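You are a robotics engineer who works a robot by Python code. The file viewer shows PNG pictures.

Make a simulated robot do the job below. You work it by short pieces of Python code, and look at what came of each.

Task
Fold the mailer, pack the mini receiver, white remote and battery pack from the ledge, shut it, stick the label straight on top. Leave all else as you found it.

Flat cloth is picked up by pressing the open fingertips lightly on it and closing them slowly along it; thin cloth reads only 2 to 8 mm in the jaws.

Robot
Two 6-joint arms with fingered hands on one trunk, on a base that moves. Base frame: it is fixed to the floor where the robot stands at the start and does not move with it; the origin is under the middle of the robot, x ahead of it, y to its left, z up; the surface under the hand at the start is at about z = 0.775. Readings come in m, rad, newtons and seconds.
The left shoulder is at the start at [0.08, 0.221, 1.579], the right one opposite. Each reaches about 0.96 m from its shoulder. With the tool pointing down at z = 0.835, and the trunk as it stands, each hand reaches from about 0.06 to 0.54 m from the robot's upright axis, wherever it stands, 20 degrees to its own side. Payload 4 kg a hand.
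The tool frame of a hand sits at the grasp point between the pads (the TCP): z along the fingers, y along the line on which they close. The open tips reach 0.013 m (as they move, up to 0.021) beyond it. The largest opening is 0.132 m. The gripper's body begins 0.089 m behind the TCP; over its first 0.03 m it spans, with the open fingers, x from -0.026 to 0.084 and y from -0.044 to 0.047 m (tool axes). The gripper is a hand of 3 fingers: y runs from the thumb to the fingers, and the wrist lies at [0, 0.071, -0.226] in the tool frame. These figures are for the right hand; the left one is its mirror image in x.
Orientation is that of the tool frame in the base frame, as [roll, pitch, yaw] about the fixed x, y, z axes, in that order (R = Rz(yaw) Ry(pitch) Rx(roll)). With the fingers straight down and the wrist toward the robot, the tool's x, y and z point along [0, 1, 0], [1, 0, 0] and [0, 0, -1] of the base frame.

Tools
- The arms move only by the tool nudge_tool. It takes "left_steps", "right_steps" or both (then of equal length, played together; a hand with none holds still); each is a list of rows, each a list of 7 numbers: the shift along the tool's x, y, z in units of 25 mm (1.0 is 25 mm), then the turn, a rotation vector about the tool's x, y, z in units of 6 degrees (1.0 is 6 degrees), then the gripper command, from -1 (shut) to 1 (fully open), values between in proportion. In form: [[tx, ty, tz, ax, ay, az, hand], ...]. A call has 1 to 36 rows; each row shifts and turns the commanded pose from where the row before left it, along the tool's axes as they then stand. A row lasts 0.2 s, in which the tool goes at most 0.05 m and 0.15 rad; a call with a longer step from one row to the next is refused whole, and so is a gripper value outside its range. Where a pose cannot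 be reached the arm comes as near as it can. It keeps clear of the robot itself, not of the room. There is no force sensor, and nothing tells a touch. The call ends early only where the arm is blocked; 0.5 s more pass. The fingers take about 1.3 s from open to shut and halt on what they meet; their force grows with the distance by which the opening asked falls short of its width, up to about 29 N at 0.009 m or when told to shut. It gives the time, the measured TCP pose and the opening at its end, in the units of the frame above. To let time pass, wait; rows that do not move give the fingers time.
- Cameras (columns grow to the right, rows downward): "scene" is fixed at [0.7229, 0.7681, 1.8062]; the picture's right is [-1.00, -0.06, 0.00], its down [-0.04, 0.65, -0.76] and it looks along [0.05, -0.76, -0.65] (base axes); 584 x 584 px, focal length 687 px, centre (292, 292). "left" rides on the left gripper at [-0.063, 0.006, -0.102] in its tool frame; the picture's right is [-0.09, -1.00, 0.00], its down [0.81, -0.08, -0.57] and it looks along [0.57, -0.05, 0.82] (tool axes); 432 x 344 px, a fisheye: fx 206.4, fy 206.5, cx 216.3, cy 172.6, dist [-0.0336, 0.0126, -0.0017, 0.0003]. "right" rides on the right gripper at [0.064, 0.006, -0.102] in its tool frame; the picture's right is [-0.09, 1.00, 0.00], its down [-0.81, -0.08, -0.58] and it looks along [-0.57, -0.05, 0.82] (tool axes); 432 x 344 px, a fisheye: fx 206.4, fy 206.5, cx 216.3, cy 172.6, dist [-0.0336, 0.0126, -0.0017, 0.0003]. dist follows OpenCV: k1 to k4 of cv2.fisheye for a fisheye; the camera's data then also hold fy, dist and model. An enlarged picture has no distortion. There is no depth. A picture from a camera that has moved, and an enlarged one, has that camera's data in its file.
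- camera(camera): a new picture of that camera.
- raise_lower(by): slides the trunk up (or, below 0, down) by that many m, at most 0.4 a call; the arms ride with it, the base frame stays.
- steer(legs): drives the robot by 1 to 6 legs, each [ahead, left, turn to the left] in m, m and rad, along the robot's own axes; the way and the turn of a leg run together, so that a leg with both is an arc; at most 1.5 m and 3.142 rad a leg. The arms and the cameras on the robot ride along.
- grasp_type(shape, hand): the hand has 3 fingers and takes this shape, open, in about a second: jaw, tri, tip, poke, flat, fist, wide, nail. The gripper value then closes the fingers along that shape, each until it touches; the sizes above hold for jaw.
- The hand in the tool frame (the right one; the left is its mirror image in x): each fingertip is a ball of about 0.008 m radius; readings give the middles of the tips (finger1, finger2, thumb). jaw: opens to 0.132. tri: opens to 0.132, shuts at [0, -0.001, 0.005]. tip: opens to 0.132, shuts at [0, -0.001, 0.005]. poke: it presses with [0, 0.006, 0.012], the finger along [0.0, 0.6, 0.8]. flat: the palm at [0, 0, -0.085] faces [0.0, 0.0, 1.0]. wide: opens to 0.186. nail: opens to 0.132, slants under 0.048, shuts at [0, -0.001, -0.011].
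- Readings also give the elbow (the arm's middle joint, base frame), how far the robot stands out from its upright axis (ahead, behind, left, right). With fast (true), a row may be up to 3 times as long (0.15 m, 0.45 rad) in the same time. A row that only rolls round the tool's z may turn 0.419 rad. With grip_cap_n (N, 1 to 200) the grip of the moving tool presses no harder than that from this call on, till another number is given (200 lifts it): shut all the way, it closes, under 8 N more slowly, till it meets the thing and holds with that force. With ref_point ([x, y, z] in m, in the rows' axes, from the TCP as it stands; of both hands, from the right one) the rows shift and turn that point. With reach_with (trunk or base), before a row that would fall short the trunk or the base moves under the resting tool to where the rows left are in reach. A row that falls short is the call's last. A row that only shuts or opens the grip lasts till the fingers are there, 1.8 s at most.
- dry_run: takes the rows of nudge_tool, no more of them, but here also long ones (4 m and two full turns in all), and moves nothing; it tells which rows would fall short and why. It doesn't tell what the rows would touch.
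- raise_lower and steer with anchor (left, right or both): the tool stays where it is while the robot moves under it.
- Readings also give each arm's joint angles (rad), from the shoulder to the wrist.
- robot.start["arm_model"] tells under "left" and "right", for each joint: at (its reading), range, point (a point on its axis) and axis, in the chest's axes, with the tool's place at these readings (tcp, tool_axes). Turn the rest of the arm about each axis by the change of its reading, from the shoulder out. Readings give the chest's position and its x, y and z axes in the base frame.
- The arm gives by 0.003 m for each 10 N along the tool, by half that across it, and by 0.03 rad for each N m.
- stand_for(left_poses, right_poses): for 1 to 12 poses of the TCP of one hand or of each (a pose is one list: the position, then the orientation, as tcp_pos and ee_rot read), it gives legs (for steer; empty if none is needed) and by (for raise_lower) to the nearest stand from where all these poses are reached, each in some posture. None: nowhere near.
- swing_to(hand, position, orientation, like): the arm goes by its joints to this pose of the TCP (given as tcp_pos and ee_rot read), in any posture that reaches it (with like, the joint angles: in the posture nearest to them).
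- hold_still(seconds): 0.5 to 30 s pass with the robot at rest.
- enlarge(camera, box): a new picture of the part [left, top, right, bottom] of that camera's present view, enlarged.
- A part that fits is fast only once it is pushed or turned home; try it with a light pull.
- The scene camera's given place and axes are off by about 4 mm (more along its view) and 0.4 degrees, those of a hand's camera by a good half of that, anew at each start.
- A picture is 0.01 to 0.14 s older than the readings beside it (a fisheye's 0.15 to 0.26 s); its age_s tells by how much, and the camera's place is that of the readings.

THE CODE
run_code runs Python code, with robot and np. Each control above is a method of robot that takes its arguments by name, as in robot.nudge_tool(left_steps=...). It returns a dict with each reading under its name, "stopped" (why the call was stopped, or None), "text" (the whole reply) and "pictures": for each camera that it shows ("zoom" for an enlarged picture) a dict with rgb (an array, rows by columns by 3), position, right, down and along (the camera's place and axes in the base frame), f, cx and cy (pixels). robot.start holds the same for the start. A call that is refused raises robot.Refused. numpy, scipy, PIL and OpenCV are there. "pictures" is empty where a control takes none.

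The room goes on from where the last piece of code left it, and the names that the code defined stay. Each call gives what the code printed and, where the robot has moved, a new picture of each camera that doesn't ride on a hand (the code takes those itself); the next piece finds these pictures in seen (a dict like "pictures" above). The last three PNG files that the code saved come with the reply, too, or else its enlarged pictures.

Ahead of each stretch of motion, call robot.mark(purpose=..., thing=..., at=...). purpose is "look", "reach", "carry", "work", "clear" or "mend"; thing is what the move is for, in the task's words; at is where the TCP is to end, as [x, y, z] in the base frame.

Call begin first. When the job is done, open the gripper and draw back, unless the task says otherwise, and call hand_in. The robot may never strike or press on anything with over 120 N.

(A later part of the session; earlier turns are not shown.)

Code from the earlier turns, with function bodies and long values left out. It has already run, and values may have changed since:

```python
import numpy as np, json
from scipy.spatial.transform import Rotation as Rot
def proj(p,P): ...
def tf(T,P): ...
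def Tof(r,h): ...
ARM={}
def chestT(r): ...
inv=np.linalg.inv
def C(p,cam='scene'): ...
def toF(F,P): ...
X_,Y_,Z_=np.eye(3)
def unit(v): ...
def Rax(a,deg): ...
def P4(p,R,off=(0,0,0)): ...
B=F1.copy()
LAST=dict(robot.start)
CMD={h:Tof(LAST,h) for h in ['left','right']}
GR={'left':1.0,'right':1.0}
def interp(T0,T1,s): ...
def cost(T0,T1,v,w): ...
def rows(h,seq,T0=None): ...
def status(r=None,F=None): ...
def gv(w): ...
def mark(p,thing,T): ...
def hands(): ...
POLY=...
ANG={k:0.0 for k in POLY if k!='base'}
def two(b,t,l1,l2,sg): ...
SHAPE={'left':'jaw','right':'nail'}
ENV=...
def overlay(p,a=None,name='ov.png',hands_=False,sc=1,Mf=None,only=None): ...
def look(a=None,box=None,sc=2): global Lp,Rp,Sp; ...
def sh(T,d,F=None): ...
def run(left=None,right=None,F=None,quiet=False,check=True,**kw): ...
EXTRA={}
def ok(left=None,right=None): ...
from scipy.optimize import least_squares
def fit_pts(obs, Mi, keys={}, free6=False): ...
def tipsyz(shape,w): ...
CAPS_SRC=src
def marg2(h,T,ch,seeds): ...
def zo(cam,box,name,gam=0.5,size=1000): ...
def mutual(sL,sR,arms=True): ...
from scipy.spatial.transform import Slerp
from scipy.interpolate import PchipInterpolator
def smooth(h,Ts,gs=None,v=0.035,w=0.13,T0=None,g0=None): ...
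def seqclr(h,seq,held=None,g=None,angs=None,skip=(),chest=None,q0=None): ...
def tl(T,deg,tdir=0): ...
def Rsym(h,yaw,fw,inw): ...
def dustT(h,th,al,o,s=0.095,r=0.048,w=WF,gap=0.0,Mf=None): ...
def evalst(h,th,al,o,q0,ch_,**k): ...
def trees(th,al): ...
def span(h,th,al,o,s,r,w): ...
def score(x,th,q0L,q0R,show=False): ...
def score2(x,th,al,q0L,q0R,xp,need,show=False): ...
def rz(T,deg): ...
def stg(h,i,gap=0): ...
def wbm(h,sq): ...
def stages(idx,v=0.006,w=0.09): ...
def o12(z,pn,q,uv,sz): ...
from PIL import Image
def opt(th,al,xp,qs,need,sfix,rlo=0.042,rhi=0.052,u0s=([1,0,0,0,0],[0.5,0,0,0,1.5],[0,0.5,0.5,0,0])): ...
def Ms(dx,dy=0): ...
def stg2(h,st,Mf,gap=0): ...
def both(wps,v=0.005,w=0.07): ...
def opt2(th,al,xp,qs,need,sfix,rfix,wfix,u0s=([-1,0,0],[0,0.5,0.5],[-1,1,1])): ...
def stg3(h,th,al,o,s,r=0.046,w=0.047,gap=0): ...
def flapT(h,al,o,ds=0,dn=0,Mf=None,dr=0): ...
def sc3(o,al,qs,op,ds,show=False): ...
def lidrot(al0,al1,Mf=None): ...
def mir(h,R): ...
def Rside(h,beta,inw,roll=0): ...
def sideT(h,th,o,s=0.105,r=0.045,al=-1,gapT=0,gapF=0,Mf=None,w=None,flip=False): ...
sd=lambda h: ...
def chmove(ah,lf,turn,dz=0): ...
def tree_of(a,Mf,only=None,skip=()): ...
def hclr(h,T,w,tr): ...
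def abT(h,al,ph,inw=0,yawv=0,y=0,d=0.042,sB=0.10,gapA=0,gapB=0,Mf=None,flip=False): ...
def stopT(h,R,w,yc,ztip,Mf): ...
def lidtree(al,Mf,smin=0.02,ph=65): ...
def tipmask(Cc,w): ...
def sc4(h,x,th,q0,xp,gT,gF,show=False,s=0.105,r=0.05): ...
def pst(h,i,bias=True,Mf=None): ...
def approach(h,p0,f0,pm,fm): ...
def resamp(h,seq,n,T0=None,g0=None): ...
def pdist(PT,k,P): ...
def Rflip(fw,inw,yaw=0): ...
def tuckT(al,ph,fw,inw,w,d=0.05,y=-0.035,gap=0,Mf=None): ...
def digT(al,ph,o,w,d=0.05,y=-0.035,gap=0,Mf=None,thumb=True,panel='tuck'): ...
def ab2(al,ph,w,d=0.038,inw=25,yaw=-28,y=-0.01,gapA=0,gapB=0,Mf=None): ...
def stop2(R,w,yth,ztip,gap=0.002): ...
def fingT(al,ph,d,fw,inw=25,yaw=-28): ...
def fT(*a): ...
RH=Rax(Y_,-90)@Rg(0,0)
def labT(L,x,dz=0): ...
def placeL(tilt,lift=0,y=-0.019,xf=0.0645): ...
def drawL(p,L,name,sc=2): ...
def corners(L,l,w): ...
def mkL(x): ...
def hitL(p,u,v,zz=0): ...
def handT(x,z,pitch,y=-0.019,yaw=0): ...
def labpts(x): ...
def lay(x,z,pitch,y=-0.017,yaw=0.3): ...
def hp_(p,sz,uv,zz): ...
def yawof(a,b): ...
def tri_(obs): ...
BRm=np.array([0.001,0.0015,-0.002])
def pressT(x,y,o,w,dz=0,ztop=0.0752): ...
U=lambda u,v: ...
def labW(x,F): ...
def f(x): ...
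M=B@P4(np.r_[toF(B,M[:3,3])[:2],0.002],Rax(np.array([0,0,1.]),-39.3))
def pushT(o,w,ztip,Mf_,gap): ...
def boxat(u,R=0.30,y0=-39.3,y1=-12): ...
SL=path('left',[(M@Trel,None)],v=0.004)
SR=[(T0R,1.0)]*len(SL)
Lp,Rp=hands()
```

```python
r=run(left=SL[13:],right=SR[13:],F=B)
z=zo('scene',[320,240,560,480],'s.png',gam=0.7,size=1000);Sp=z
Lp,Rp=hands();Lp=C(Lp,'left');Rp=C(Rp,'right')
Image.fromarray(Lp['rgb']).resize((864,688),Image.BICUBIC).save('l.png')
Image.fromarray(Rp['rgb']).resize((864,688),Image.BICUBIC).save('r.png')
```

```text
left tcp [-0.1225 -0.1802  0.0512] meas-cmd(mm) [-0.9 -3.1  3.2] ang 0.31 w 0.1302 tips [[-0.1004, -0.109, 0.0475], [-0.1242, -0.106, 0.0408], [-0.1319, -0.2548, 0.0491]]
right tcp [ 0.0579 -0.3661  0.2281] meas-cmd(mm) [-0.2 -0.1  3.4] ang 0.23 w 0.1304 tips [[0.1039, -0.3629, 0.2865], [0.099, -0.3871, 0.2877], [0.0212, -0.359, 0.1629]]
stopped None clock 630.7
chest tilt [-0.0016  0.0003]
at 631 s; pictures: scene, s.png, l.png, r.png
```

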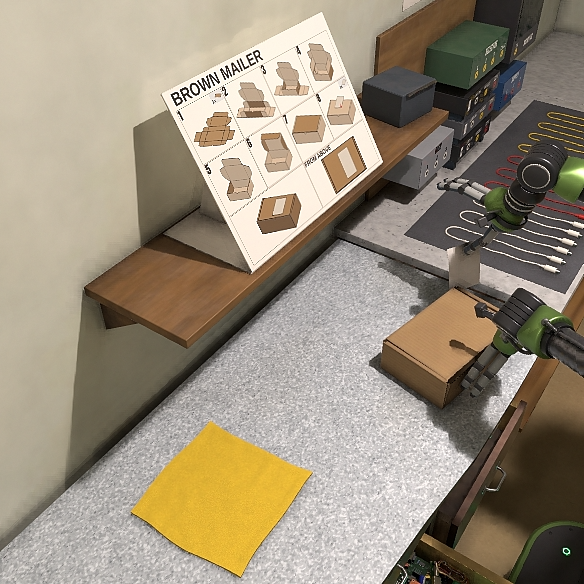

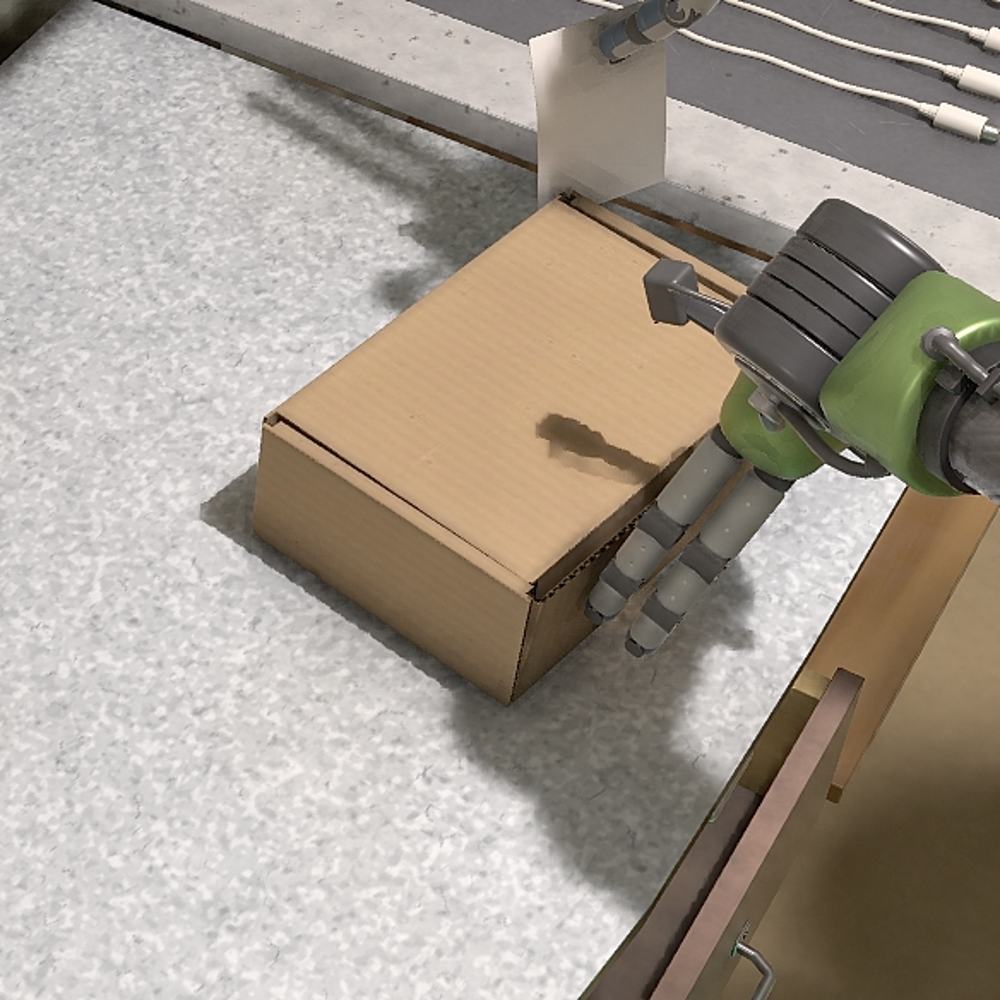

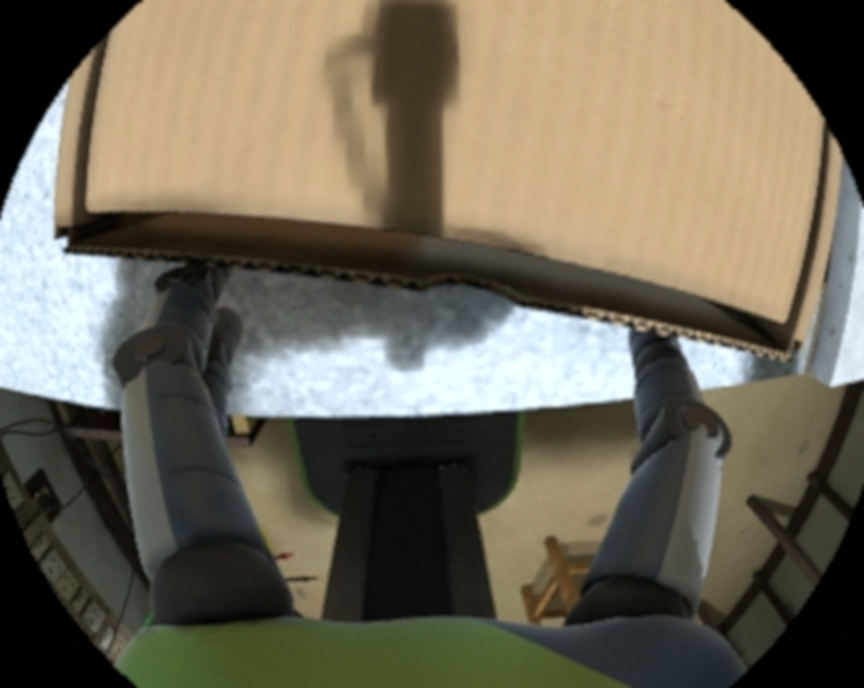

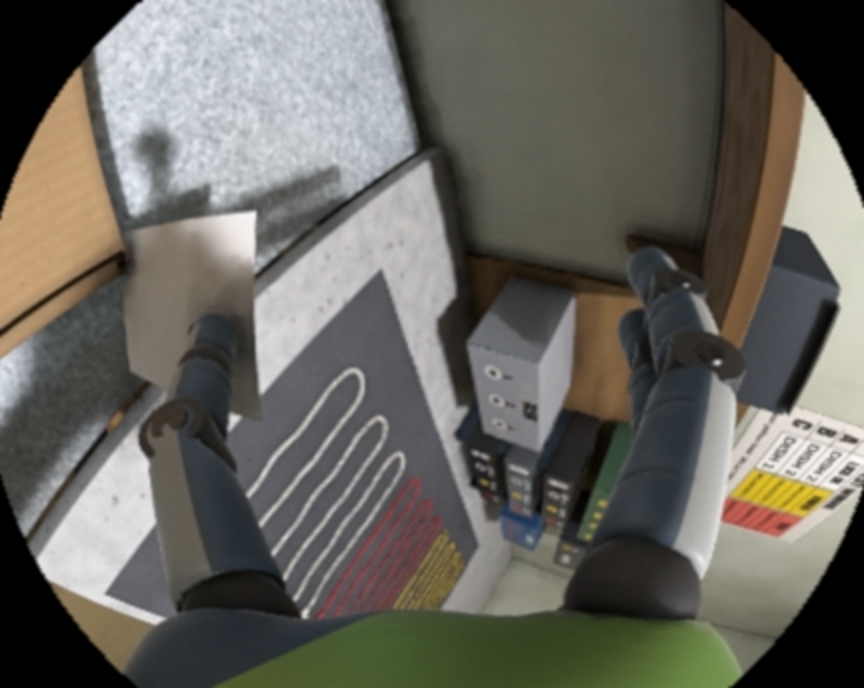

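```python
Mold=M.copy();Mg=boxat(1)
print(POLY.keys(),ANG)
print({k:v for k,v in POLY.items()})
Sp=zo('scene',[360,250,520,410],'s0.png',gam=0.7,size=1000)
PTC={}
overlay(Sp,ANG,'s.png',sc=2,Mf=Mg)
print(Sp['rgb'].shape)
Lp,Rp=hands();Lp=C(Lp,'left');Rp=C(Rp,'right')
overlay(Lp,ANG,'l.png',sc=2,Mf=Mg)
```

```text
dict_keys(['base', 'front', 'back', 'lid', 'tuck', 'feL', 'beL', 'outL', 'spL', 'inL', 'dustL', 'feR', 'beR', 'outR', 'spR', 'inR', 'dustR']) {'front': 86.7, 'back': 86, 'lid': 95, 'tuck': 86, 'feL': 90, 'beL': 90, 'outL': 90, 'spL': 88, 'inL': 92, 'dustL': 97, 'feR': 90, 'beR': 90, 'outR': 90, 'spR': 88, 'inR': 92, 'dustR': 96}
{'base': [(-0.0765, -0.1245), (0.0765, -0.1245), (0.0765, 0.1245), (-0.0765, 0.1245)], 'front': [(-0.0765, -0.1215), (-0.0765, 0.1215), (-0.1495, 0.1215), (-0.1495, -0.1215)], 'back': [(0.0765, -0.1215), (0.0765, 0.1215), (0.1495, 0.1215), (0.1495, -0.1215)], 'lid': [(0.1495, -0.1125), (0.1495, 0.1125), (0.2985, 0.1125), (0.2985, -0.1125)], 'tuck': [(0.2985, -0.1075), (0.2985, 0.1075), (0.348, 0.1075), (0.36, 0.101), (0.3655, 0.088), (0.3655, -0.088), (0.36, -0.101), (0.348, -0.1075)], 'feL': [(-0.0795, 0.1215), (-0.0795, 0.189), (-0.084, 0.1935), (-0.132, 0.1935), (-0.1445, 0.169), (-0.1475, 0.1215)], 'beL': [(0.0795, 0.1215), (0.0795, 0.189), (0.084, 0.1935), (0.132, 0.1935), (0.1445, 0.169), (0.1475, 0.1215)], 'outL': [(-0.0775, 0.1245), (0.0775, 0.1245), (0.0775, 0.198), (-0.0775, 0.198)], 'spL': [(-0.0745, 0.198), (0.0745, 0.198), (0.0745, 0.2045), (-0.0745, 0.2045)], 'inL': [(-0.0745, 0.2045), (0.0745, 0.2045), (0.072, 0.275), (0.055, 0.275), (0.054, 0.278), (0.026, 0.278), (0.025, 0.275), (-0.025, 0.275), (-0.026, 0.278), (-0.054, 0.278), (-0.055, 0.275), (-0.072, 0.275)], 'dustL': [(0.151, 0.1125), (0.156, 0.128), (0.17, 0.146),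 (0.19, 0.162), (0.213, 0.1765), (0.27, 0.1765), (0.2925, 0.1125)], 'feR': [(-0.0795, -0.1215), (-0.0795, -0.189), (-0.084, -0.1935), (-0.132, -0.1935), (-0.1445, -0.169), (-0.1475, -0.1215)], 'beR': [(0.0795, -0.1215), (0.0795, -0.189), (0.084, -0.1935), (0.132, -0.1935), (0.1445, -0.169), (0.1475, -0.1215)], 'outR': [(-0.0775, -0.1245), (0.0775, -0.1245), (0.0775, -0.198), (-0.0775, -0.198)], 'spR': [(-0.0745, -0.198), (0.0745, -0.198), (0.0745, -0.2045), (-0.0745, -0.2045)], 'inR': [(-0.0745, -0.2045), (0.0745, -0.2045), (0.072, -0.275), (0.055, -0.275), (0.054, -0.278), (0.026, -0.278), (0.025, -0.275), (-0.025, -0.275), (-0.026, -0.278), (-0.054, -0.278), (-0.055, -0.275), (-0.072, -0.275)], 'dustR': [(0.151, -0.1125), (0.156, -0.128), (0.17, -0.146), (0.19, -0.162), (0.213, -0.1765), (0.27, -0.1765), (0.2925, -0.1125)]}
(584, 584, 3)
at 631 s; pictures: s0.png, s.png, l.png
```

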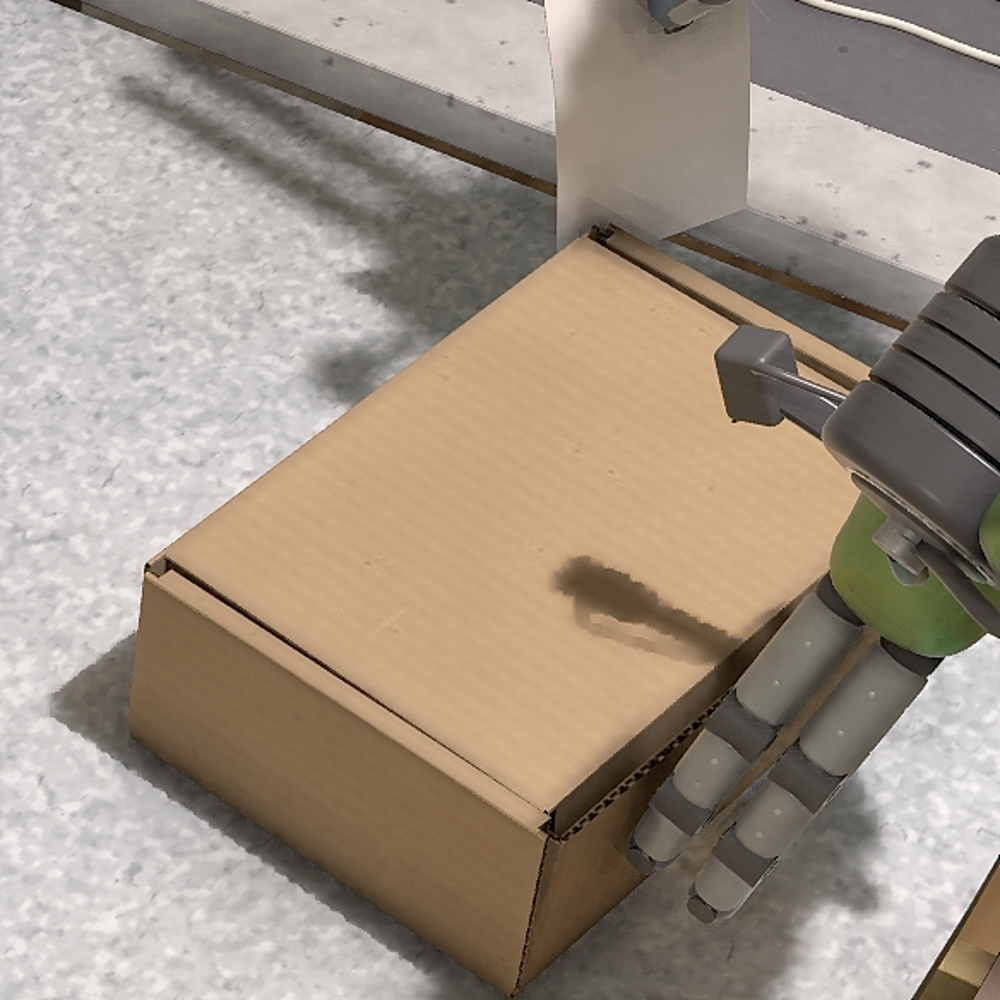

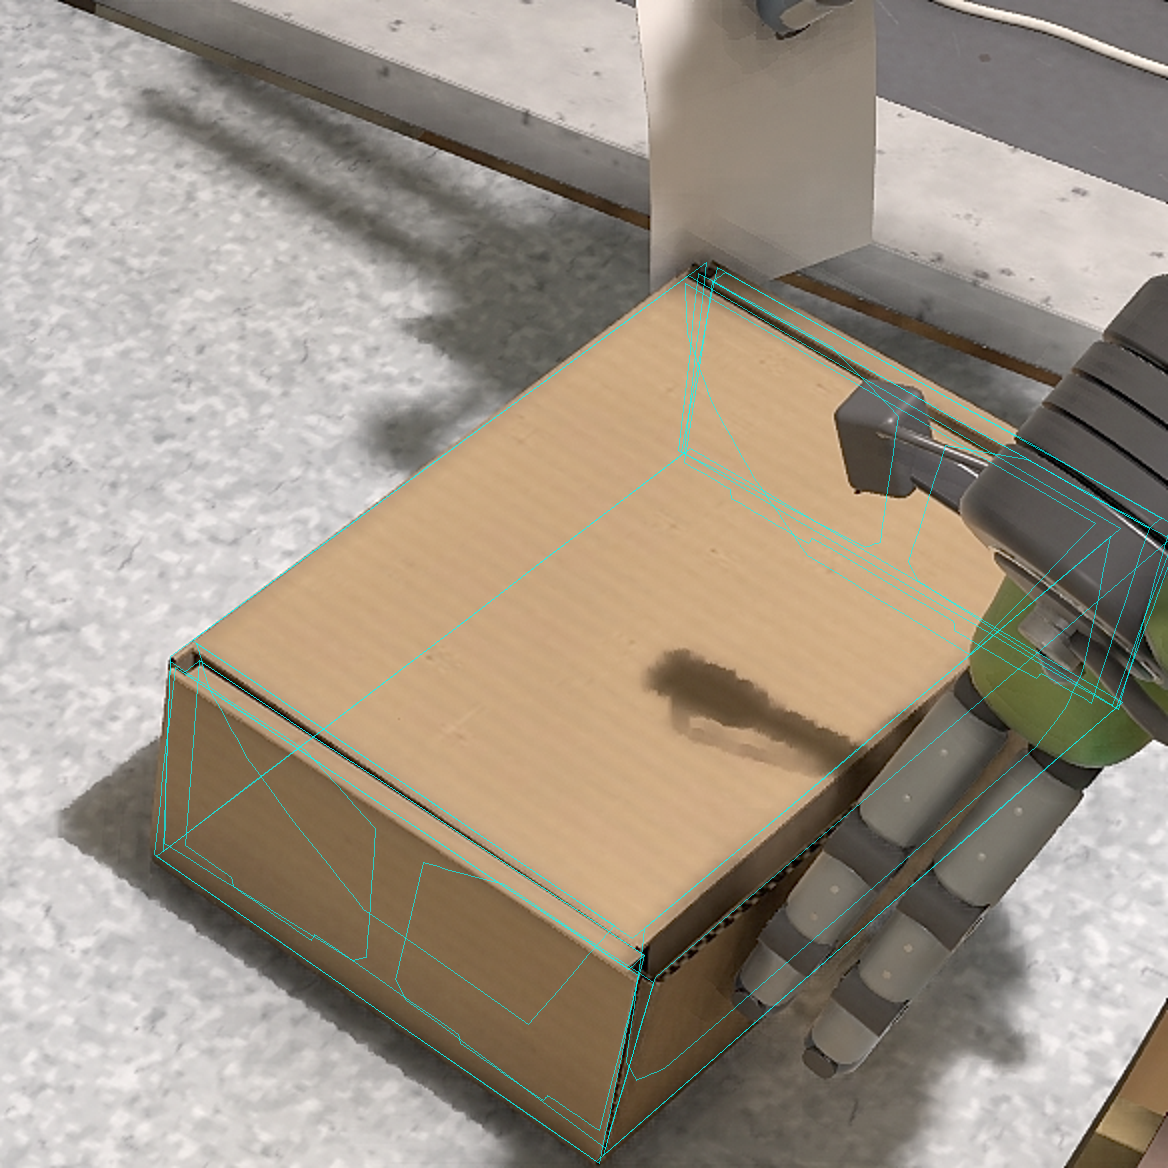

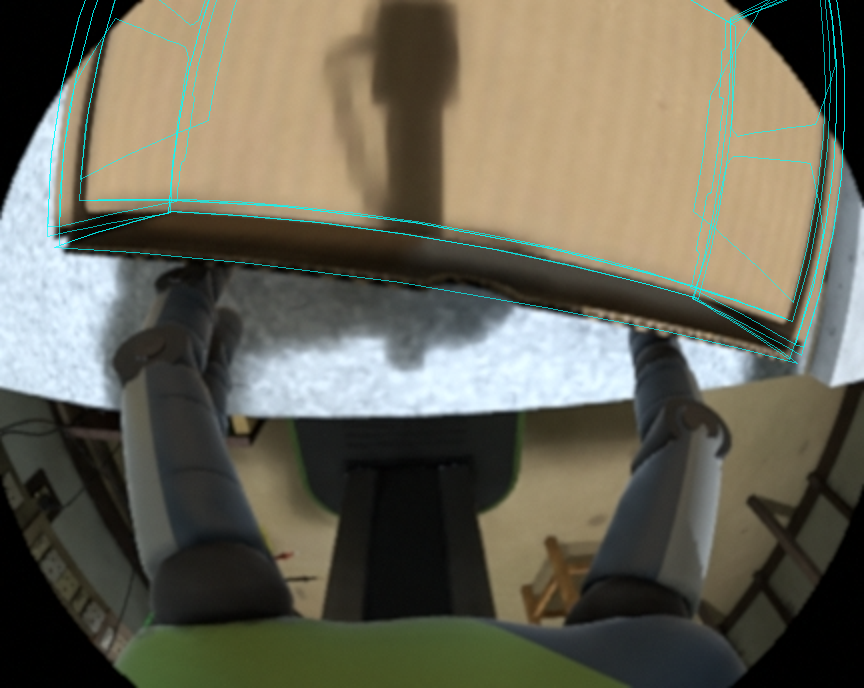

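```python
k=584/1000
obs=[(Sp,'outL',(0.0775,0.1245,-0.0015),(129*k,735*k)),(Sp,'outL',(-0.0775,0.1245,-0.0015),(514*k,997*k)),
(Sp,'lid',(0.1495,0.1125,-0.0015),(163*k,553*k)),(Sp,'lid',(0.1495,-0.1125,-0.0015),(590*k,234*k)),(Sp,'lid',(0.2985,0.1125,-0.0015),(553*k,811*k)),
(Lp,'lid',(0.2985,0.1125,-0.0015),(88/2,211/2)),(Lp,'lid',(0.2985,-0.1125,-0.0015),(787/2,323/2)),(Lp,'front',(-0.1495,0.1215,0),(65/2,249/2)),(Lp,'front',(-0.1495,-0.1215,0),(792/2,357/2))]
Mf,a=fit_pts(obs,Mg,{'front':86.7})
print(toF(B,Mf[:3,3]),yawof(inv(B)@Mf) if False else np.degrees(np.arctan2((inv(B)@Mf)[1,0],(inv(B)@Mf)[0,0])))
M=Mf.copy();PTC={}
Sz=zo('scene',[430,235,500,305],'s.png',gam=0.8,size=1000)
Rz=zo('right',[40,85,170,215],'r.png',gam=0.6,size=1000)
status(F=M)
```

```text
res [[1.4, 2.7], [1.0, 3.5], [2.6, -1.6], [-1.1, 0.6], [-2.9, -3.9], [-6.4, -1.4], [4.1, 0.1], [-5.3, -0.2], [3.6, 1.0]] (array([-0.032 , -0.2049,  0.002 ]), np.float64(-11.53)) [0. 0. 0.] {'front': np.float64(88.1)}
[-0.032  -0.2049  0.002 ] -11.532559602613302
left tcp [-0.0936  0.0061  0.0492] meas-cmd(mm) [-0.3 -3.2  3.2] ang 0.31 w 0.1302 tips [[-0.0861, 0.0803, 0.0455], [-0.11, 0.0784, 0.0388], [-0.0878, -0.0689, 0.0471]]
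right tcp [ 0.1204 -0.14    0.2261] meas-cmd(mm) [-0.2 -0.1  3.4] ang 0.23 w 0.1304 tips [[0.1648, -0.1276, 0.2845], [0.1648, -0.1523, 0.2857], [0.083, -0.1404, 0.1609]]
stopped None clock 630.7
at 631 s; pictures: s.png, r.png
```

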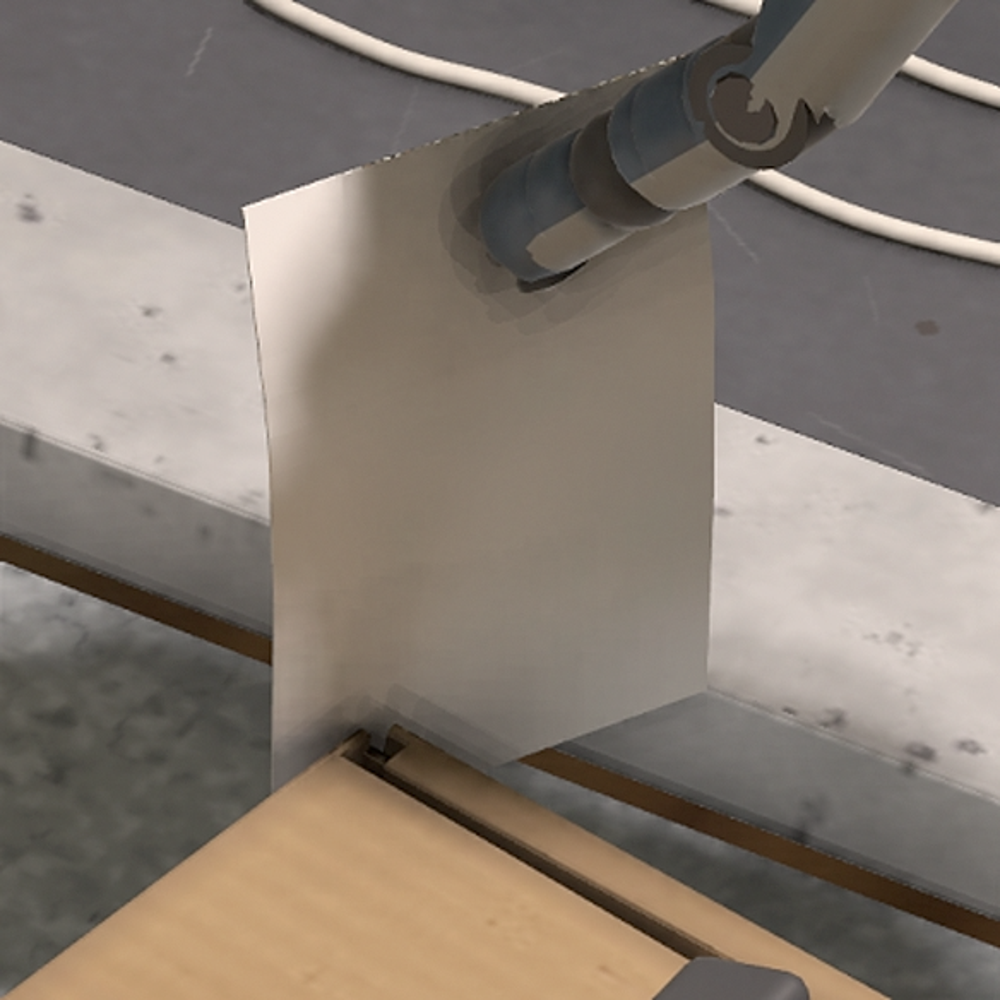

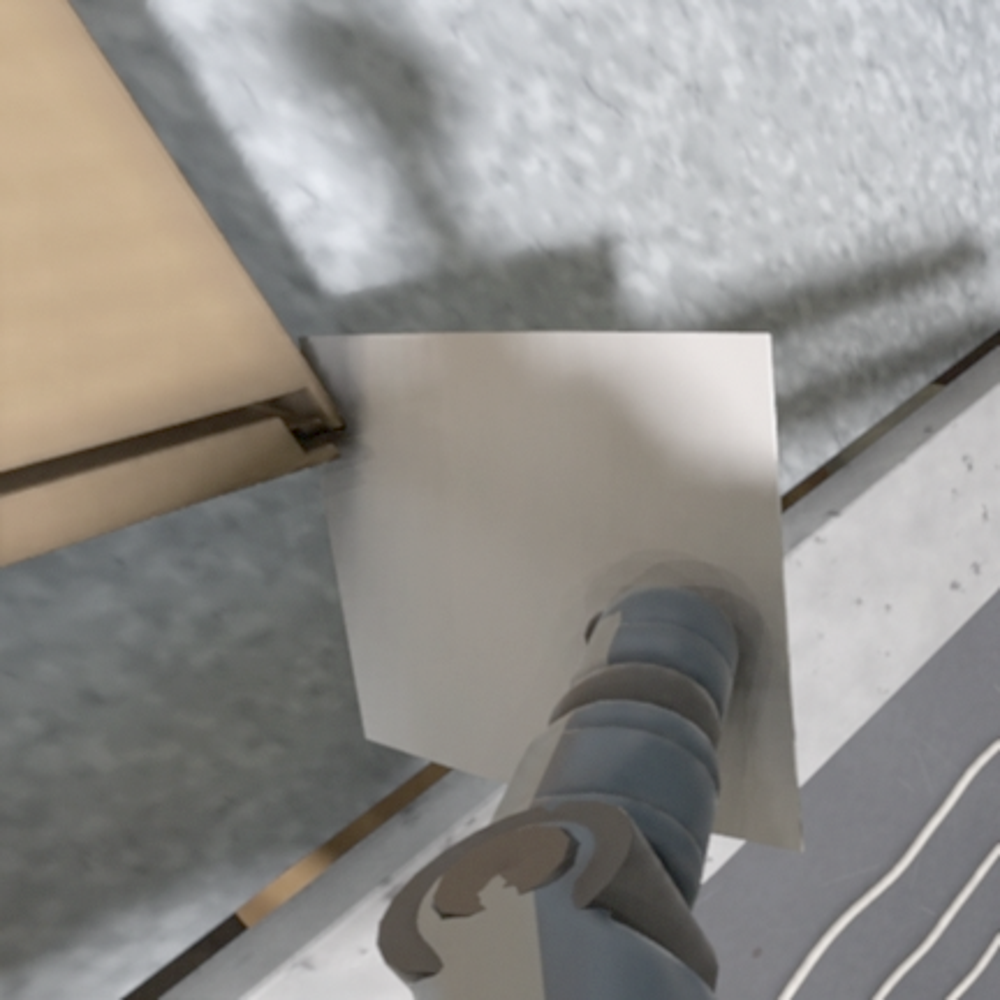

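```python
TL=tri_([(Sz,1000,(243,207)),(Rz,1000,(770,333))]);BR=tri_([(Sz,1000,(708,690)),(Rz,1000,(367,739))])
TR=tri_([(Sz,1000,(715,45)),(Rz,1000,(802,850))]);BL=tri_([(Sz,1000,(272,855)),(Rz,1000,(303,337))])
for n,p in (('TL',TL),('TR',TR),('BL',BL),('BR',BR)): print(n,np.round(p,4))
n_=np.linalg.norm
print(n_(TL-TR),n_(BL-BR),n_(TL-BL),n_(TR-BR))
print('top edge',(TL-TR)/n_(TL-TR),'bottom',(BL-BR)/n_(BL-BR))
print((inv(M)@CMD['right']).round(3))
print(RH,BRm)
```

```text
TL [ 0.1132 -0.1088  0.1627]
TR [ 0.0824 -0.1803  0.1714]
BL [ 0.0904 -0.1113  0.0492]
BR [ 0.06   -0.1811  0.0596]
0.07832797354134101 0.07681702014960538 0.11578272491406737 0.11400193090807186
top edge [ 0.3929  0.9128 -0.1112] bottom [ 0.3956  0.9083 -0.1357]
[[-0.004  0.545  0.839  0.121]
 [ 1.     0.002  0.003 -0.14 ]
 [-0.     0.839 -0.545  0.223]
 [ 0.     0.     0.     1.   ]]
[[ 0.  0.  1.]
 [ 1.  0.  0.]
 [ 0.  1. -0.]] [ 0.001   0.0015 -0.002 ]
at 631 s; pictures: none, as the robot has not moved
```

```python
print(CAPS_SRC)
def thumbT(p,pitch,w,yaw=0,roll=0):
    R=Rax(np.array([0,0,1.]),yaw)@Rax(X_,roll)@Rax(Y_,pitch)@RH
    t=np.array([0,-0.009-w/2,0.004]);return M@P4(np.array(p)-R@t,R)
print(toF(M,tf(CMD['right'],[0,-0.075,0.004])))
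EXTRA.pop('hang',None)
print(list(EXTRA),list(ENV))
ch=chestT(LAST)
for p,pit,w,yw in (((0.02,-0.017,0.222),58,0.05,0),((0.02,-0.017,0.222),62,0.05,0),((0.02,-0.017,0.222),66,0.05,0),((0.0,-0.017,0.222),66,0.05,0),((0.0,-0.017,0.222),70,0.05,0),((0.0,-0.017,0.222),66,0.05,15),((0.0,-0.017,0.222),66,0.05,-15)):
    s=marg2('right',thumbT(p,pit,w,yw),ch,[np.array(LAST['right_joint angles'])]);print(p,pit,yw,round(s[0],3),s[1],s[2].round(2))
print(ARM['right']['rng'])
```

```text
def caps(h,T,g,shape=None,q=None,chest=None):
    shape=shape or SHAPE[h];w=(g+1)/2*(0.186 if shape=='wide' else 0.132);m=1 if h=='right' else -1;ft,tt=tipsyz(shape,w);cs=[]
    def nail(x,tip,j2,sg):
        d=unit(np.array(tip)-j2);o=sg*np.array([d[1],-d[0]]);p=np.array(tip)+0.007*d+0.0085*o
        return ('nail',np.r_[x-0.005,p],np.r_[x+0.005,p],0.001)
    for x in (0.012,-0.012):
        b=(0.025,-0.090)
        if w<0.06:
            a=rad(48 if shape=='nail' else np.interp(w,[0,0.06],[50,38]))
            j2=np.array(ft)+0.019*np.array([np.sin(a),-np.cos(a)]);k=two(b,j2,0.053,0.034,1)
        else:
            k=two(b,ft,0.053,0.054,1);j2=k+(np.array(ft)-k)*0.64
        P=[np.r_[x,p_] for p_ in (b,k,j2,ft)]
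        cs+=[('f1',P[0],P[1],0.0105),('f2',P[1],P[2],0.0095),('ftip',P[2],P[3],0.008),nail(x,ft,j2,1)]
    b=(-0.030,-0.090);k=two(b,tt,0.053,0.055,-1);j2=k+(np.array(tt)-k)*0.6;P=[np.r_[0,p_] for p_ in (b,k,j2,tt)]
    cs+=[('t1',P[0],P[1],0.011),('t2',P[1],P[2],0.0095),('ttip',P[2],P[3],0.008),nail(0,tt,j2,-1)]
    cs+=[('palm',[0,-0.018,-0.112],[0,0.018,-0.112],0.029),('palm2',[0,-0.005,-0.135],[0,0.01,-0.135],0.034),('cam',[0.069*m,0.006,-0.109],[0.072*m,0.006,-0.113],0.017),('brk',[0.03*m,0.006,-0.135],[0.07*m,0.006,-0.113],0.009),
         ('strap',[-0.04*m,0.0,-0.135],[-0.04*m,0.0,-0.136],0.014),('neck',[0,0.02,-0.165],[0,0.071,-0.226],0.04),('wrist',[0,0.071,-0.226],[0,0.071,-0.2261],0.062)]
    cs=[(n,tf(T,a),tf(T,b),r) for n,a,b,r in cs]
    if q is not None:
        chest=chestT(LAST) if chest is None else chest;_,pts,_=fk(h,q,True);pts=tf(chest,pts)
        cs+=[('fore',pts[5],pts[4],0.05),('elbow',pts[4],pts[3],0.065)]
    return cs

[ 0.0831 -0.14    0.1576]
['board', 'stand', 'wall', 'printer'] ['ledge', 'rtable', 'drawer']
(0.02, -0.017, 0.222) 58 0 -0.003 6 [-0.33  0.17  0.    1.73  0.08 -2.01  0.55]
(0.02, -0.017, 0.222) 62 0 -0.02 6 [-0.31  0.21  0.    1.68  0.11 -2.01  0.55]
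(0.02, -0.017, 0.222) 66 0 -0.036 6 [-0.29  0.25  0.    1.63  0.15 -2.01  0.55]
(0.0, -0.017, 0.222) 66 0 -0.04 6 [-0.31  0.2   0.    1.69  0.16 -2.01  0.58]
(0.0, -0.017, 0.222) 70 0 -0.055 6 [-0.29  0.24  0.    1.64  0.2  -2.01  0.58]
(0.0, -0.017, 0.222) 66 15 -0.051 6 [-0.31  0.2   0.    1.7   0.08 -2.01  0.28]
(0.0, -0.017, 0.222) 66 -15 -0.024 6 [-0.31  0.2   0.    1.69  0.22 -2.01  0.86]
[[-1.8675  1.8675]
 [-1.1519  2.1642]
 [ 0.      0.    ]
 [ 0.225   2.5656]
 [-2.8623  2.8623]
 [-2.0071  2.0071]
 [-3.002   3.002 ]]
at 631 s; pictures: none, as the robot has not moved
```

```python
T1=sh(CMD['right'],[0.016,-0.002,0.012],M)
s=smooth('right',[T1],v=0.006)
print(len(s))
mark('mend','label',T1)
r=run(right=s,F=M)
Sz=zo('scene',[420,225,500,305],'s.png',gam=0.8,size=1000)
Rz=zo('right',[40,85,170,215],'r.png',gam=0.6,size=1000)
Lp,Rp=hands();Lp=C(Lp,'left');overlay(Lp,ANG,'l.png',sc=2,only=['lid','front'])
```

```text
4
left tcp [-0.0937  0.0062  0.0492] meas-cmd(mm) [-0.3 -3.1  3.2] ang 0.31 w 0.1302 tips [[-0.0862, 0.0803, 0.0455], [-0.1101, 0.0785, 0.0388], [-0.0879, -0.0689, 0.0471]]
right tcp [ 0.1359 -0.1408  0.2385] meas-cmd(mm) [-0.8  1.   3.8] ang 0.23 w 0.1311 tips [[0.1803, -0.1285, 0.2969], [0.1803, -0.1532, 0.2981], [0.0994, -0.1404, 0.1735]]
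stopped None clock 632.2
chest tilt [-0.0018  0.0003]
at 633 s; pictures: scene, s.png, r.png, l.png
```

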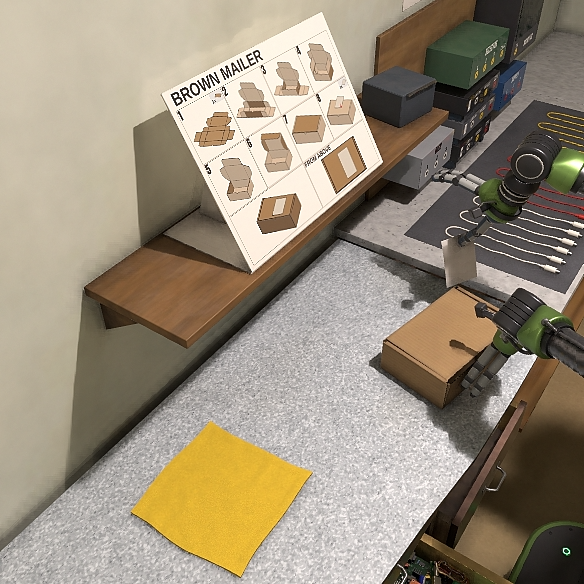

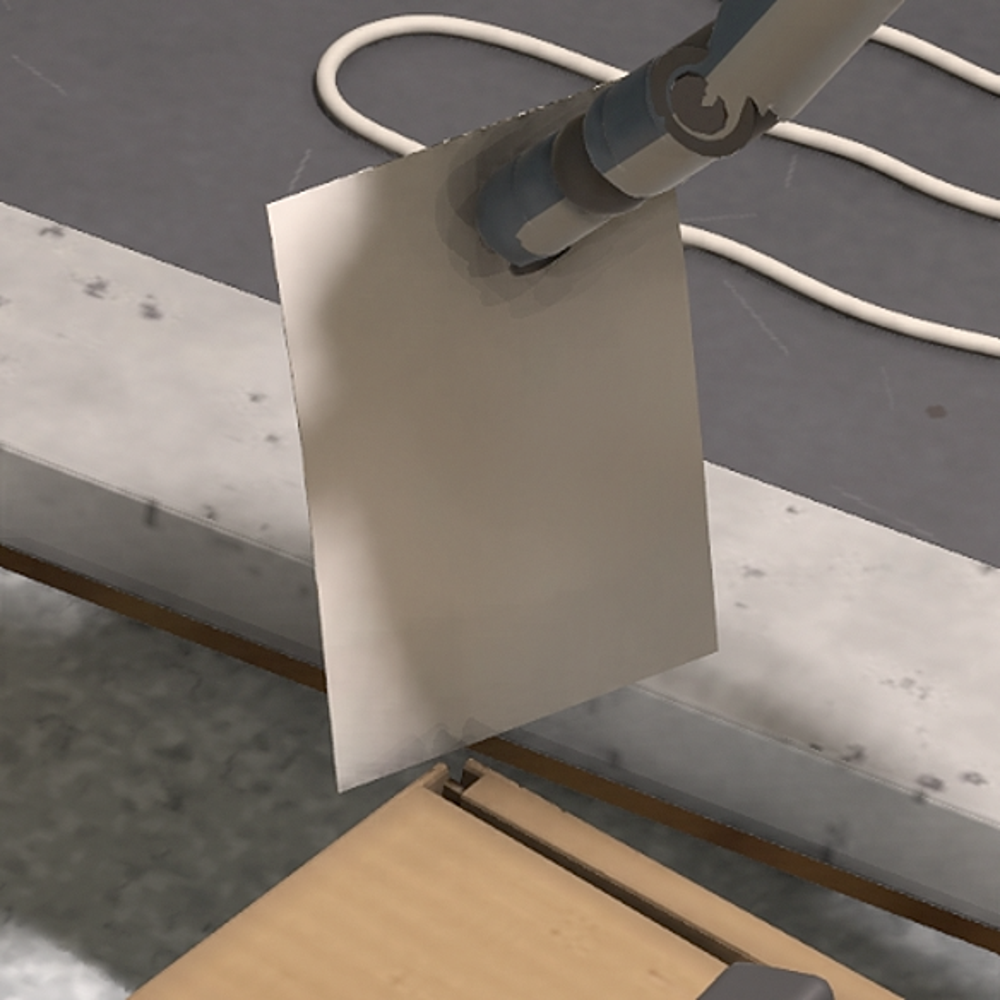

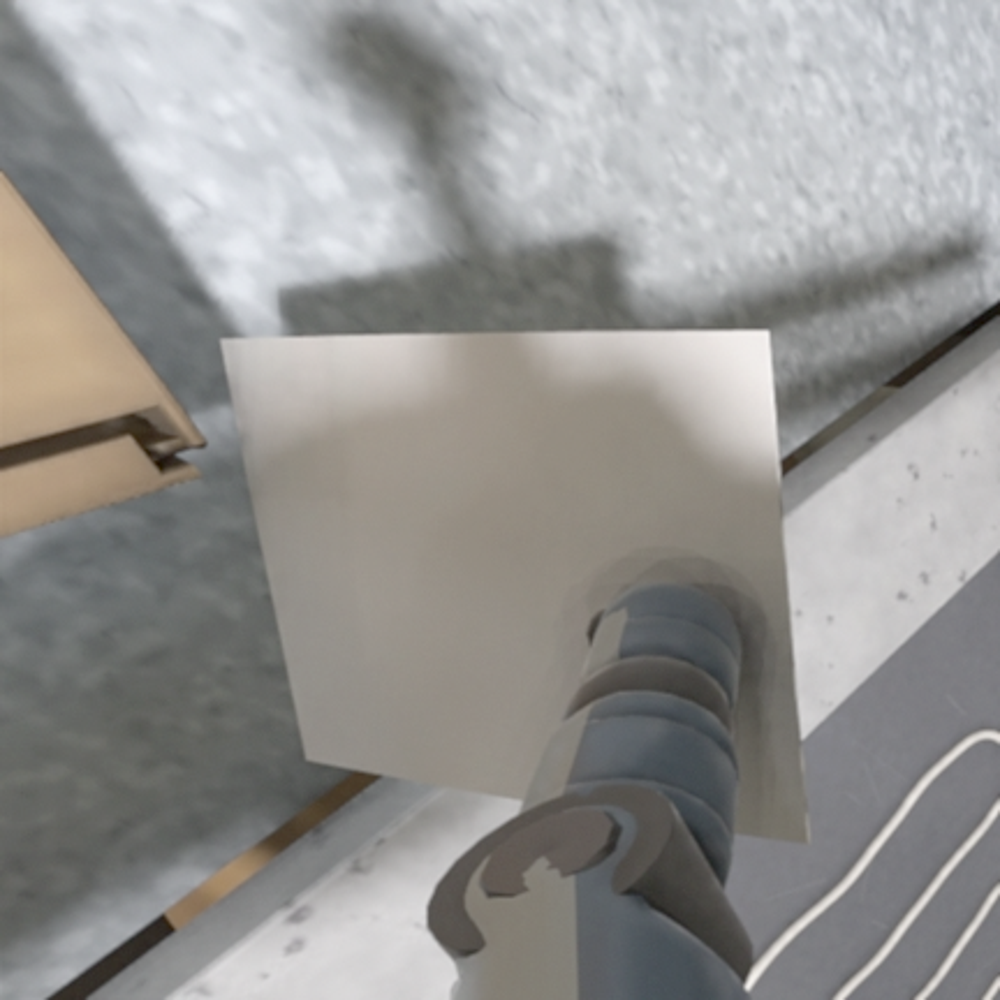

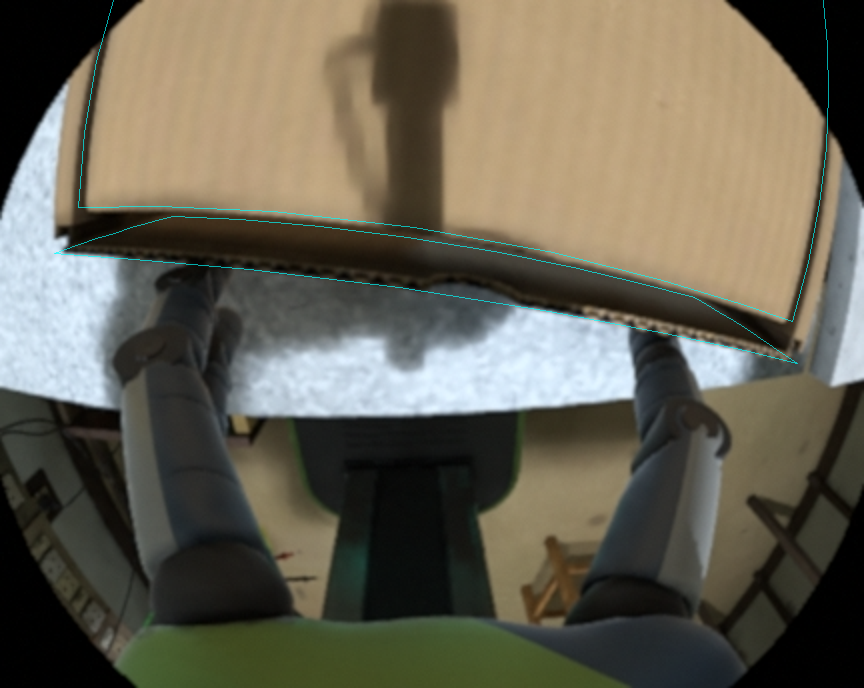

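```python
def fitlab(obs,x0,F=None,reg=0.05):
    F=M if F is None else F
    def f(x):
        P,_=labW(x,F);o=[]
        for p,sz,key,uv,wt in obs:
            k=p['rgb'].shape[1]/sz;o.append((proj(p,P[key][None])[0]/k-np.array(uv))*wt)
        return np.r_[np.concatenate(o),reg*(x[6]-x0[6]),reg*(x[7]-x0[7])]
    s=least_squares(f,np.array(x0,float),x_scale=[.001]*3+[1]*5);print('res',f(s.x)[:-2].reshape(-1,2).round(1).tolist());print('x',s.x[:3].round(4),s.x[3:].round(1));return s.x
def fitlab6(obs,L0,a0=(0,0),reg=0.1):
    # label frame free in 6 dof (no Euler lock), two bends
    def mk(x):
        L=L0@P4(x[:3],Rot.from_rotvec(np.radians(x[3:6])).as_matrix());return labW(np.r_[np.zeros(6),x[6:]],L)
    def f(x):
        P,_=mk(x);o=[]
        for p,sz,key,uv,wt in obs:
            k=p['rgb'].shape[1]/sz;o.append((proj(p,P[key][None])[0]/k-np.array(uv))*wt)
        return np.r_[np.concatenate(o),reg*(x[6]-a0[0]),reg*(x[7]-a0[1])]
    s=least_squares(f,np.r_[np.zeros(6),a0],x_scale=[.001]*3+[1]*5);P,L=mk(s.x)
    print('res',f(s.x)[:-2].reshape(-1,2).round(1).tolist(),'bends',s.x[6:].round(1));return P,L,s.x[6:]
obs=[(Sz,1000,'l0',(267,204),.5),(Sz,1000,'l3',(338,794),.5),(Sz,1000,'r3',(718,650),.5),(Rz,1000,'l0',(769,330),1),(Rz,1000,'r0',(808,842),1),(Rz,1000,'l3',(221,339),1),(Rz,1000,'r3',(306,759),1)]
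L0=M@P4([0.114,-0.145,0.18],Rax(np.array([0,0,1.]),-24)@Rax(Y_,105))
P,Lw,bend=fitlab6(obs,L0)
Tm=Tof(LAST,'right');Lt=inv(Tm)@Lw
print({k:toF(M,v).round(4).tolist() for k,v in P.items()})
print('label in tool\n',Lt.round(4))
th=np.array(LAST['right_fingertips'][2]) if 'right_fingertips' in LAST else None
print([k for k in LAST if 'right' in k])
print('thumb in label frame',toF(Lw,tf(M,[0.0994,-0.1404,0.1735])).round(4))
```

```text
res [[2.4, -2.8], [3.4, -1.2], [2.3, 0.9], [-0.4, -0.4], [-0.3, -2.0], [0.9, 0.8], [-0.5, -2.7]] bends [4.7 4.7]
{'l0': [0.1291, -0.1095, 0.176], 'r0': [0.1003, -0.179, 0.1848], 'l1': [0.1206, -0.1107, 0.1385], 'r1': [0.0918, -0.1802, 0.1473], 'l2': [0.1092, -0.1107, 0.1017], 'r2': [0.0804, -0.1802, 0.1106], 'l3': [0.0952, -0.1094, 0.0659], 'r3': [0.0664, -0.179, 0.0748]}
label in tool
 [[-0.0338  0.9167 -0.3981 -0.0035]
 [-0.9374  0.109   0.3307 -0.0602]
 [ 0.3466  0.3843  0.8557  0.014 ]
 [ 0.      0.      0.      1.    ]]
['right_tcp_pos', 'right_ee_rot', 'right_gripper_width', 'right_shape', 'right_fingertips', 'right_joint angles', 'right_elbow', 'right hand out of reach, approached as far as the arm can', "right joints allow a turn about the tool's z of"]
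thumb in label frame [ 0.01   -0.0015 -0.014 ]
at 633 s; pictures: none, as the robot has not moved
```

```python
def thumbF(w):
    ft,tt=tipsyz('jaw',w);b=(-0.030,-0.090);k=two(b,tt,0.053,0.055,-1);d=unit(np.array(tt)-k)
    return P4([0,tt[0],tt[1]],np.array([[1,0,0],[0,d[1],d[0]],[0,-d[0],d[1]]]))
print(SHAPE,[(w,round(np.degrees(np.arctan2(thumbF(w)[1,2],thumbF(w)[2,2])),1)) for w in (0.131,0.1,0.06,0.03,0.02,0.01,0)])
LTH=inv(thumbF(0.131))@Lt
def labT(p,th,w,yaw=0,roll=0,Lth=None):
    L=M@P4(p,Rax(np.array([0,0,1.]),yaw)@Rax(Y_,th)@Rax(X_,roll));return L@inv(thumbF(w)@(LTH if Lth is None else Lth))
ch=chestT(LAST)
for p,th,w in (((-0.03,-0.019,0.20),40,0.025),((-0.03,-0.019,0.20),25,0.025),((-0.033,-0.019,0.14),22,0.025),((-0.04,-0.019,0.113),45,0.025)):
    T=labT(p,th,w);s=marg2('right',T,ch,[np.array(LAST['right_joint angles'])]);Tm_=inv(M)@T
    print(p,th,round(s[0],3),s[1],s[2].round(2),'tcp',Tm_[:3,3].round(3),'z',Tm_[:3,2].round(2),'x',Tm_[:3,0].round(2))
    seqclr('right',[(T,gv(w))],q0=s[2])
Tp,low=pressT(0.045,-0.019,(100,4,20),0.010);print((inv(M)@Tp).round(3),low)
s=marg2('left',Tp,ch,[np.array(LAST['left_joint angles'])]);print(s)
print(mutual([(Tp,gv(0.01))],[(labT((-0.04,-0.019,0.113),45,0.025),gv(0.025))]))
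```

```text
{'left': 'jaw', 'right': 'jaw'} [(0.131, np.float64(-11.1)), (0.1, np.float64(6.0)), (0.06, np.float64(22.3)), (0.03, np.float64(31.8)), (0.02, np.float64(34.3)), (0.01, np.float64(36.5)), (0, np.float64(38.4))]
(-0.03, -0.019, 0.2) 40 0.746 4 [-0.7  -0.32  0.    1.82 -0.57 -1.2   0.64] tcp [-0.031 -0.014  0.203] z [ 0.94  0.2  -0.29] x [-0.28  0.92 -0.28]
right 1 rows; max err 0.0000 margins [1.17 0.84 0.75 2.3  0.81 2.36] maxstep 0.00 q_end [-0.7  -0.32  0.    1.82 -0.57 -1.2   0.64]
['front 83']
(-0.03, -0.019, 0.2) 25 0.831 2 [-0.78 -0.32  0.    1.66 -0.91 -1.04  0.98] tcp [-0.032 -0.014  0.203] z [ 0.98  0.2  -0.03] x [-0.2   0.92 -0.35]
right 1 rows; max err 0.0000 margins [1.08 0.83 0.91 1.95 0.97 2.02] maxstep 0.00 q_end [-0.78 -0.32  0.    1.66 -0.91 -1.04  0.98]
['front 72']
(-0.033, -0.019, 0.14) 22 0.909 2 [-0.81 -0.24  0.    1.36 -1.1  -0.94  1.25] tcp [-0.035 -0.014  0.143] z [0.98 0.2  0.02] x [-0.18  0.92 -0.36]
right 1 rows; max err 0.0000 margins [1.06 0.91 1.14 1.76 1.07 1.75] maxstep 0.00 q_end [-0.81 -0.24  0.    1.36 -1.1  -0.94  1.25]
['front 11']
(-0.04, -0.019, 0.113) 45 0.89 2 [-0.69 -0.26  0.    1.56 -0.53 -1.06  0.7 ] tcp [-0.041 -0.014  0.117] z [ 0.91  0.2  -0.37] x [-0.31  0.92 -0.26]
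right 1 rows; max err 0.0000 margins [1.18 0.89 1.   2.33 0.94 2.3 ] maxstep 0.00 q_end [-0.69 -0.26  0.    1.56 -0.53 -1.06  0.7 ]
['front 5']
[[-0.987 -0.15   0.066  0.063]
 [-0.163  0.925 -0.342 -0.023]
 [-0.009 -0.348 -0.937  0.096]
 [ 0.     0.     0.     1.   ]] [([0.045, -0.019, 0.075], 0.001), ([0.055, -0.017, 0.075], 0.001), ([0.069, -0.015, 0.075], 0.001), ([0.079, -0.013, 0.076], 0.001), ([0.049, -0.015, 0.079], 0.008), ([0.073, -0.011, 0.079], 0.008), ([0.048, -0.009, 0.081], 0.008)]
(np.float64(0.38320782427101474), np.int64(4), array([-0.3474,  0.5347,  0.    ,  0.6082,  1.1849, -1.1003,  1.3122]))
[56]
at 633 s; pictures: none, as the robot has not moved
```

```python
Rl=Rsym('left',100,4,20);R0l=(inv(M)@CMD['left'])[:3,:3]
def Rmid(a,b,t): return interp(P4([0,0,0],a),P4([0,0,0],b),t)[:3,:3]
STB=M@P4([0.043,0.095,0.135],Rl)
wl=[M@P4([-0.112,0.02,0.062],R0l),M@P4([-0.108,0.075,0.125],Rmid(R0l,Rl,0.35)),M@P4([-0.03,0.115,0.145],Rmid(R0l,Rl,0.8)),STB]
sL=smooth('left',wl,[GR['left'],gv(0.09),gv(0.03),gv(0.01)],v=0.02,w=0.1)
Lnow=CMD['right']@thumbF(0.131)@LTH
def Lp_(p,th,yaw=0,roll=0): return M@P4(p,Rax(np.array([0,0,1.]),yaw)@Rax(Y_,th)@Rax(X_,roll))
Lend=Lp_((-0.030,-0.019,0.203),30)
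La=interp(Lnow,Lend,0.15);La[:3,3]=tf(M,[0.105,-0.135,0.207])
Lb=interp(Lnow,Lend,0.6);Lb[:3,3]=tf(M,[0.04,-0.085,0.212])
def labseq(Ls,ws,L0,w0,n):
    Ls=[L0]+Ls;ws=[w0]+ws;s=np.r_[0,np.cumsum([max(cost(a,b,0.02,0.1),1e-3) for a,b in zip(Ls,Ls[1:])])]
    Pp=PchipInterpolator(s,np.array([T[:3,3] for T in Ls]));Rr=Slerp(s,Rot.from_matrix([T[:3,:3] for T in Ls]));W=PchipInterpolator(s,ws);o=[]
    for u in np.arange(1,n+1)/n:
        x=min(s[-1]*(0.5*u+0.5*(3*u*u-2*u**3)),s[-1]);w=float(W(x));o.append((P4(Pp(x),Rr(x).as_matrix())@inv(thumbF(w)@LTH),float(np.clip(gv(w),-1,1))))
    return o
sR=labseq([La,Lb,Lend],[0.11,0.055,0.025],Lnow,0.131,24)
print(len(sL),len(sR))
seqclr('left',sL);seqclr('right',sR)
print(mutual(sL,sR))
rr=np.array(rows('right',sR));print(np.linalg.norm(rr[:,:3],axis=1).round(1),np.linalg.norm(rr[:,3:6],axis=1).round(1),rr[:,6].round(2))
ok(sL,sR)
```

```text
15 24
left 15 rows; max err 0.0000 margins [1.32 0.98 0.79 1.79 0.53 1.41] maxstep 0.11 q_end [-0.12  0.36  0.    1.02  1.07 -1.4   1.43]
['front 12', 'front 20', 'front 23', 'front 27', 'front 32', 'outL 38', 'outL 39', 'outL 41', 'outL 41', 'spL 45', 'spL 47', 'outL 47', 'spL 45', 'spL 44', 'lid 42']
right 24 rows; max err 0.0000 margins [1.11 0.82 0.66 2.08 0.43 2.15] maxstep 0.06 q_end [-0.76 -0.33  0.    1.73 -0.79 -1.08  0.85]
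['ledge 61', 'ledge 62', 'ledge 64', 'ledge 67', 'ledge 73', 'ledge 81', 'ledge 90', 'ledge 101', 'spR 111', 'spR 111', 'spR 112', 'lid 112', 'lid 113', 'lid 112', 'spR 111', 'lid 107', 'lid 103', 'lid 99', 'lid 95', 'front 92', 'front 87', 'front 84', 'front 81', 'front 78']
[157, 161, 162, 162, 160, 157, 151, 138, 125, 117, 115, 115, 118, 123, 112, 103, 96, 89, 84, 81, 79, 78, 77, 78]
[0.2 0.2 0.3 0.2 0.2 0.3 0.3 0.4 0.4 0.5 0.5 0.5 0.5 0.5 0.5 0.5 0.5 0.5 0.4 0.4 0.4 0.3 0.3 0.3] [0.1 0.1 0.1 0.2 0.2 0.2 0.2 0.2 0.2 0.3 0.3 0.3 0.4 0.4 0.4 0.4 0.4 0.4 0.4 0.4 0.4 0.3 0.3 0.2] [ 0.93  0.87  0.8   0.73  0.65  0.56  0.47  0.37  0.27  0.18  0.08 -0.01 -0.1  -0.17 -0.24 -0.31 -0.37 -0.42 -0.47 -0.51 -0.55 -0.58 -0.6  -0.62]
['every row is in reach']
at 633 s; pictures: scene
```

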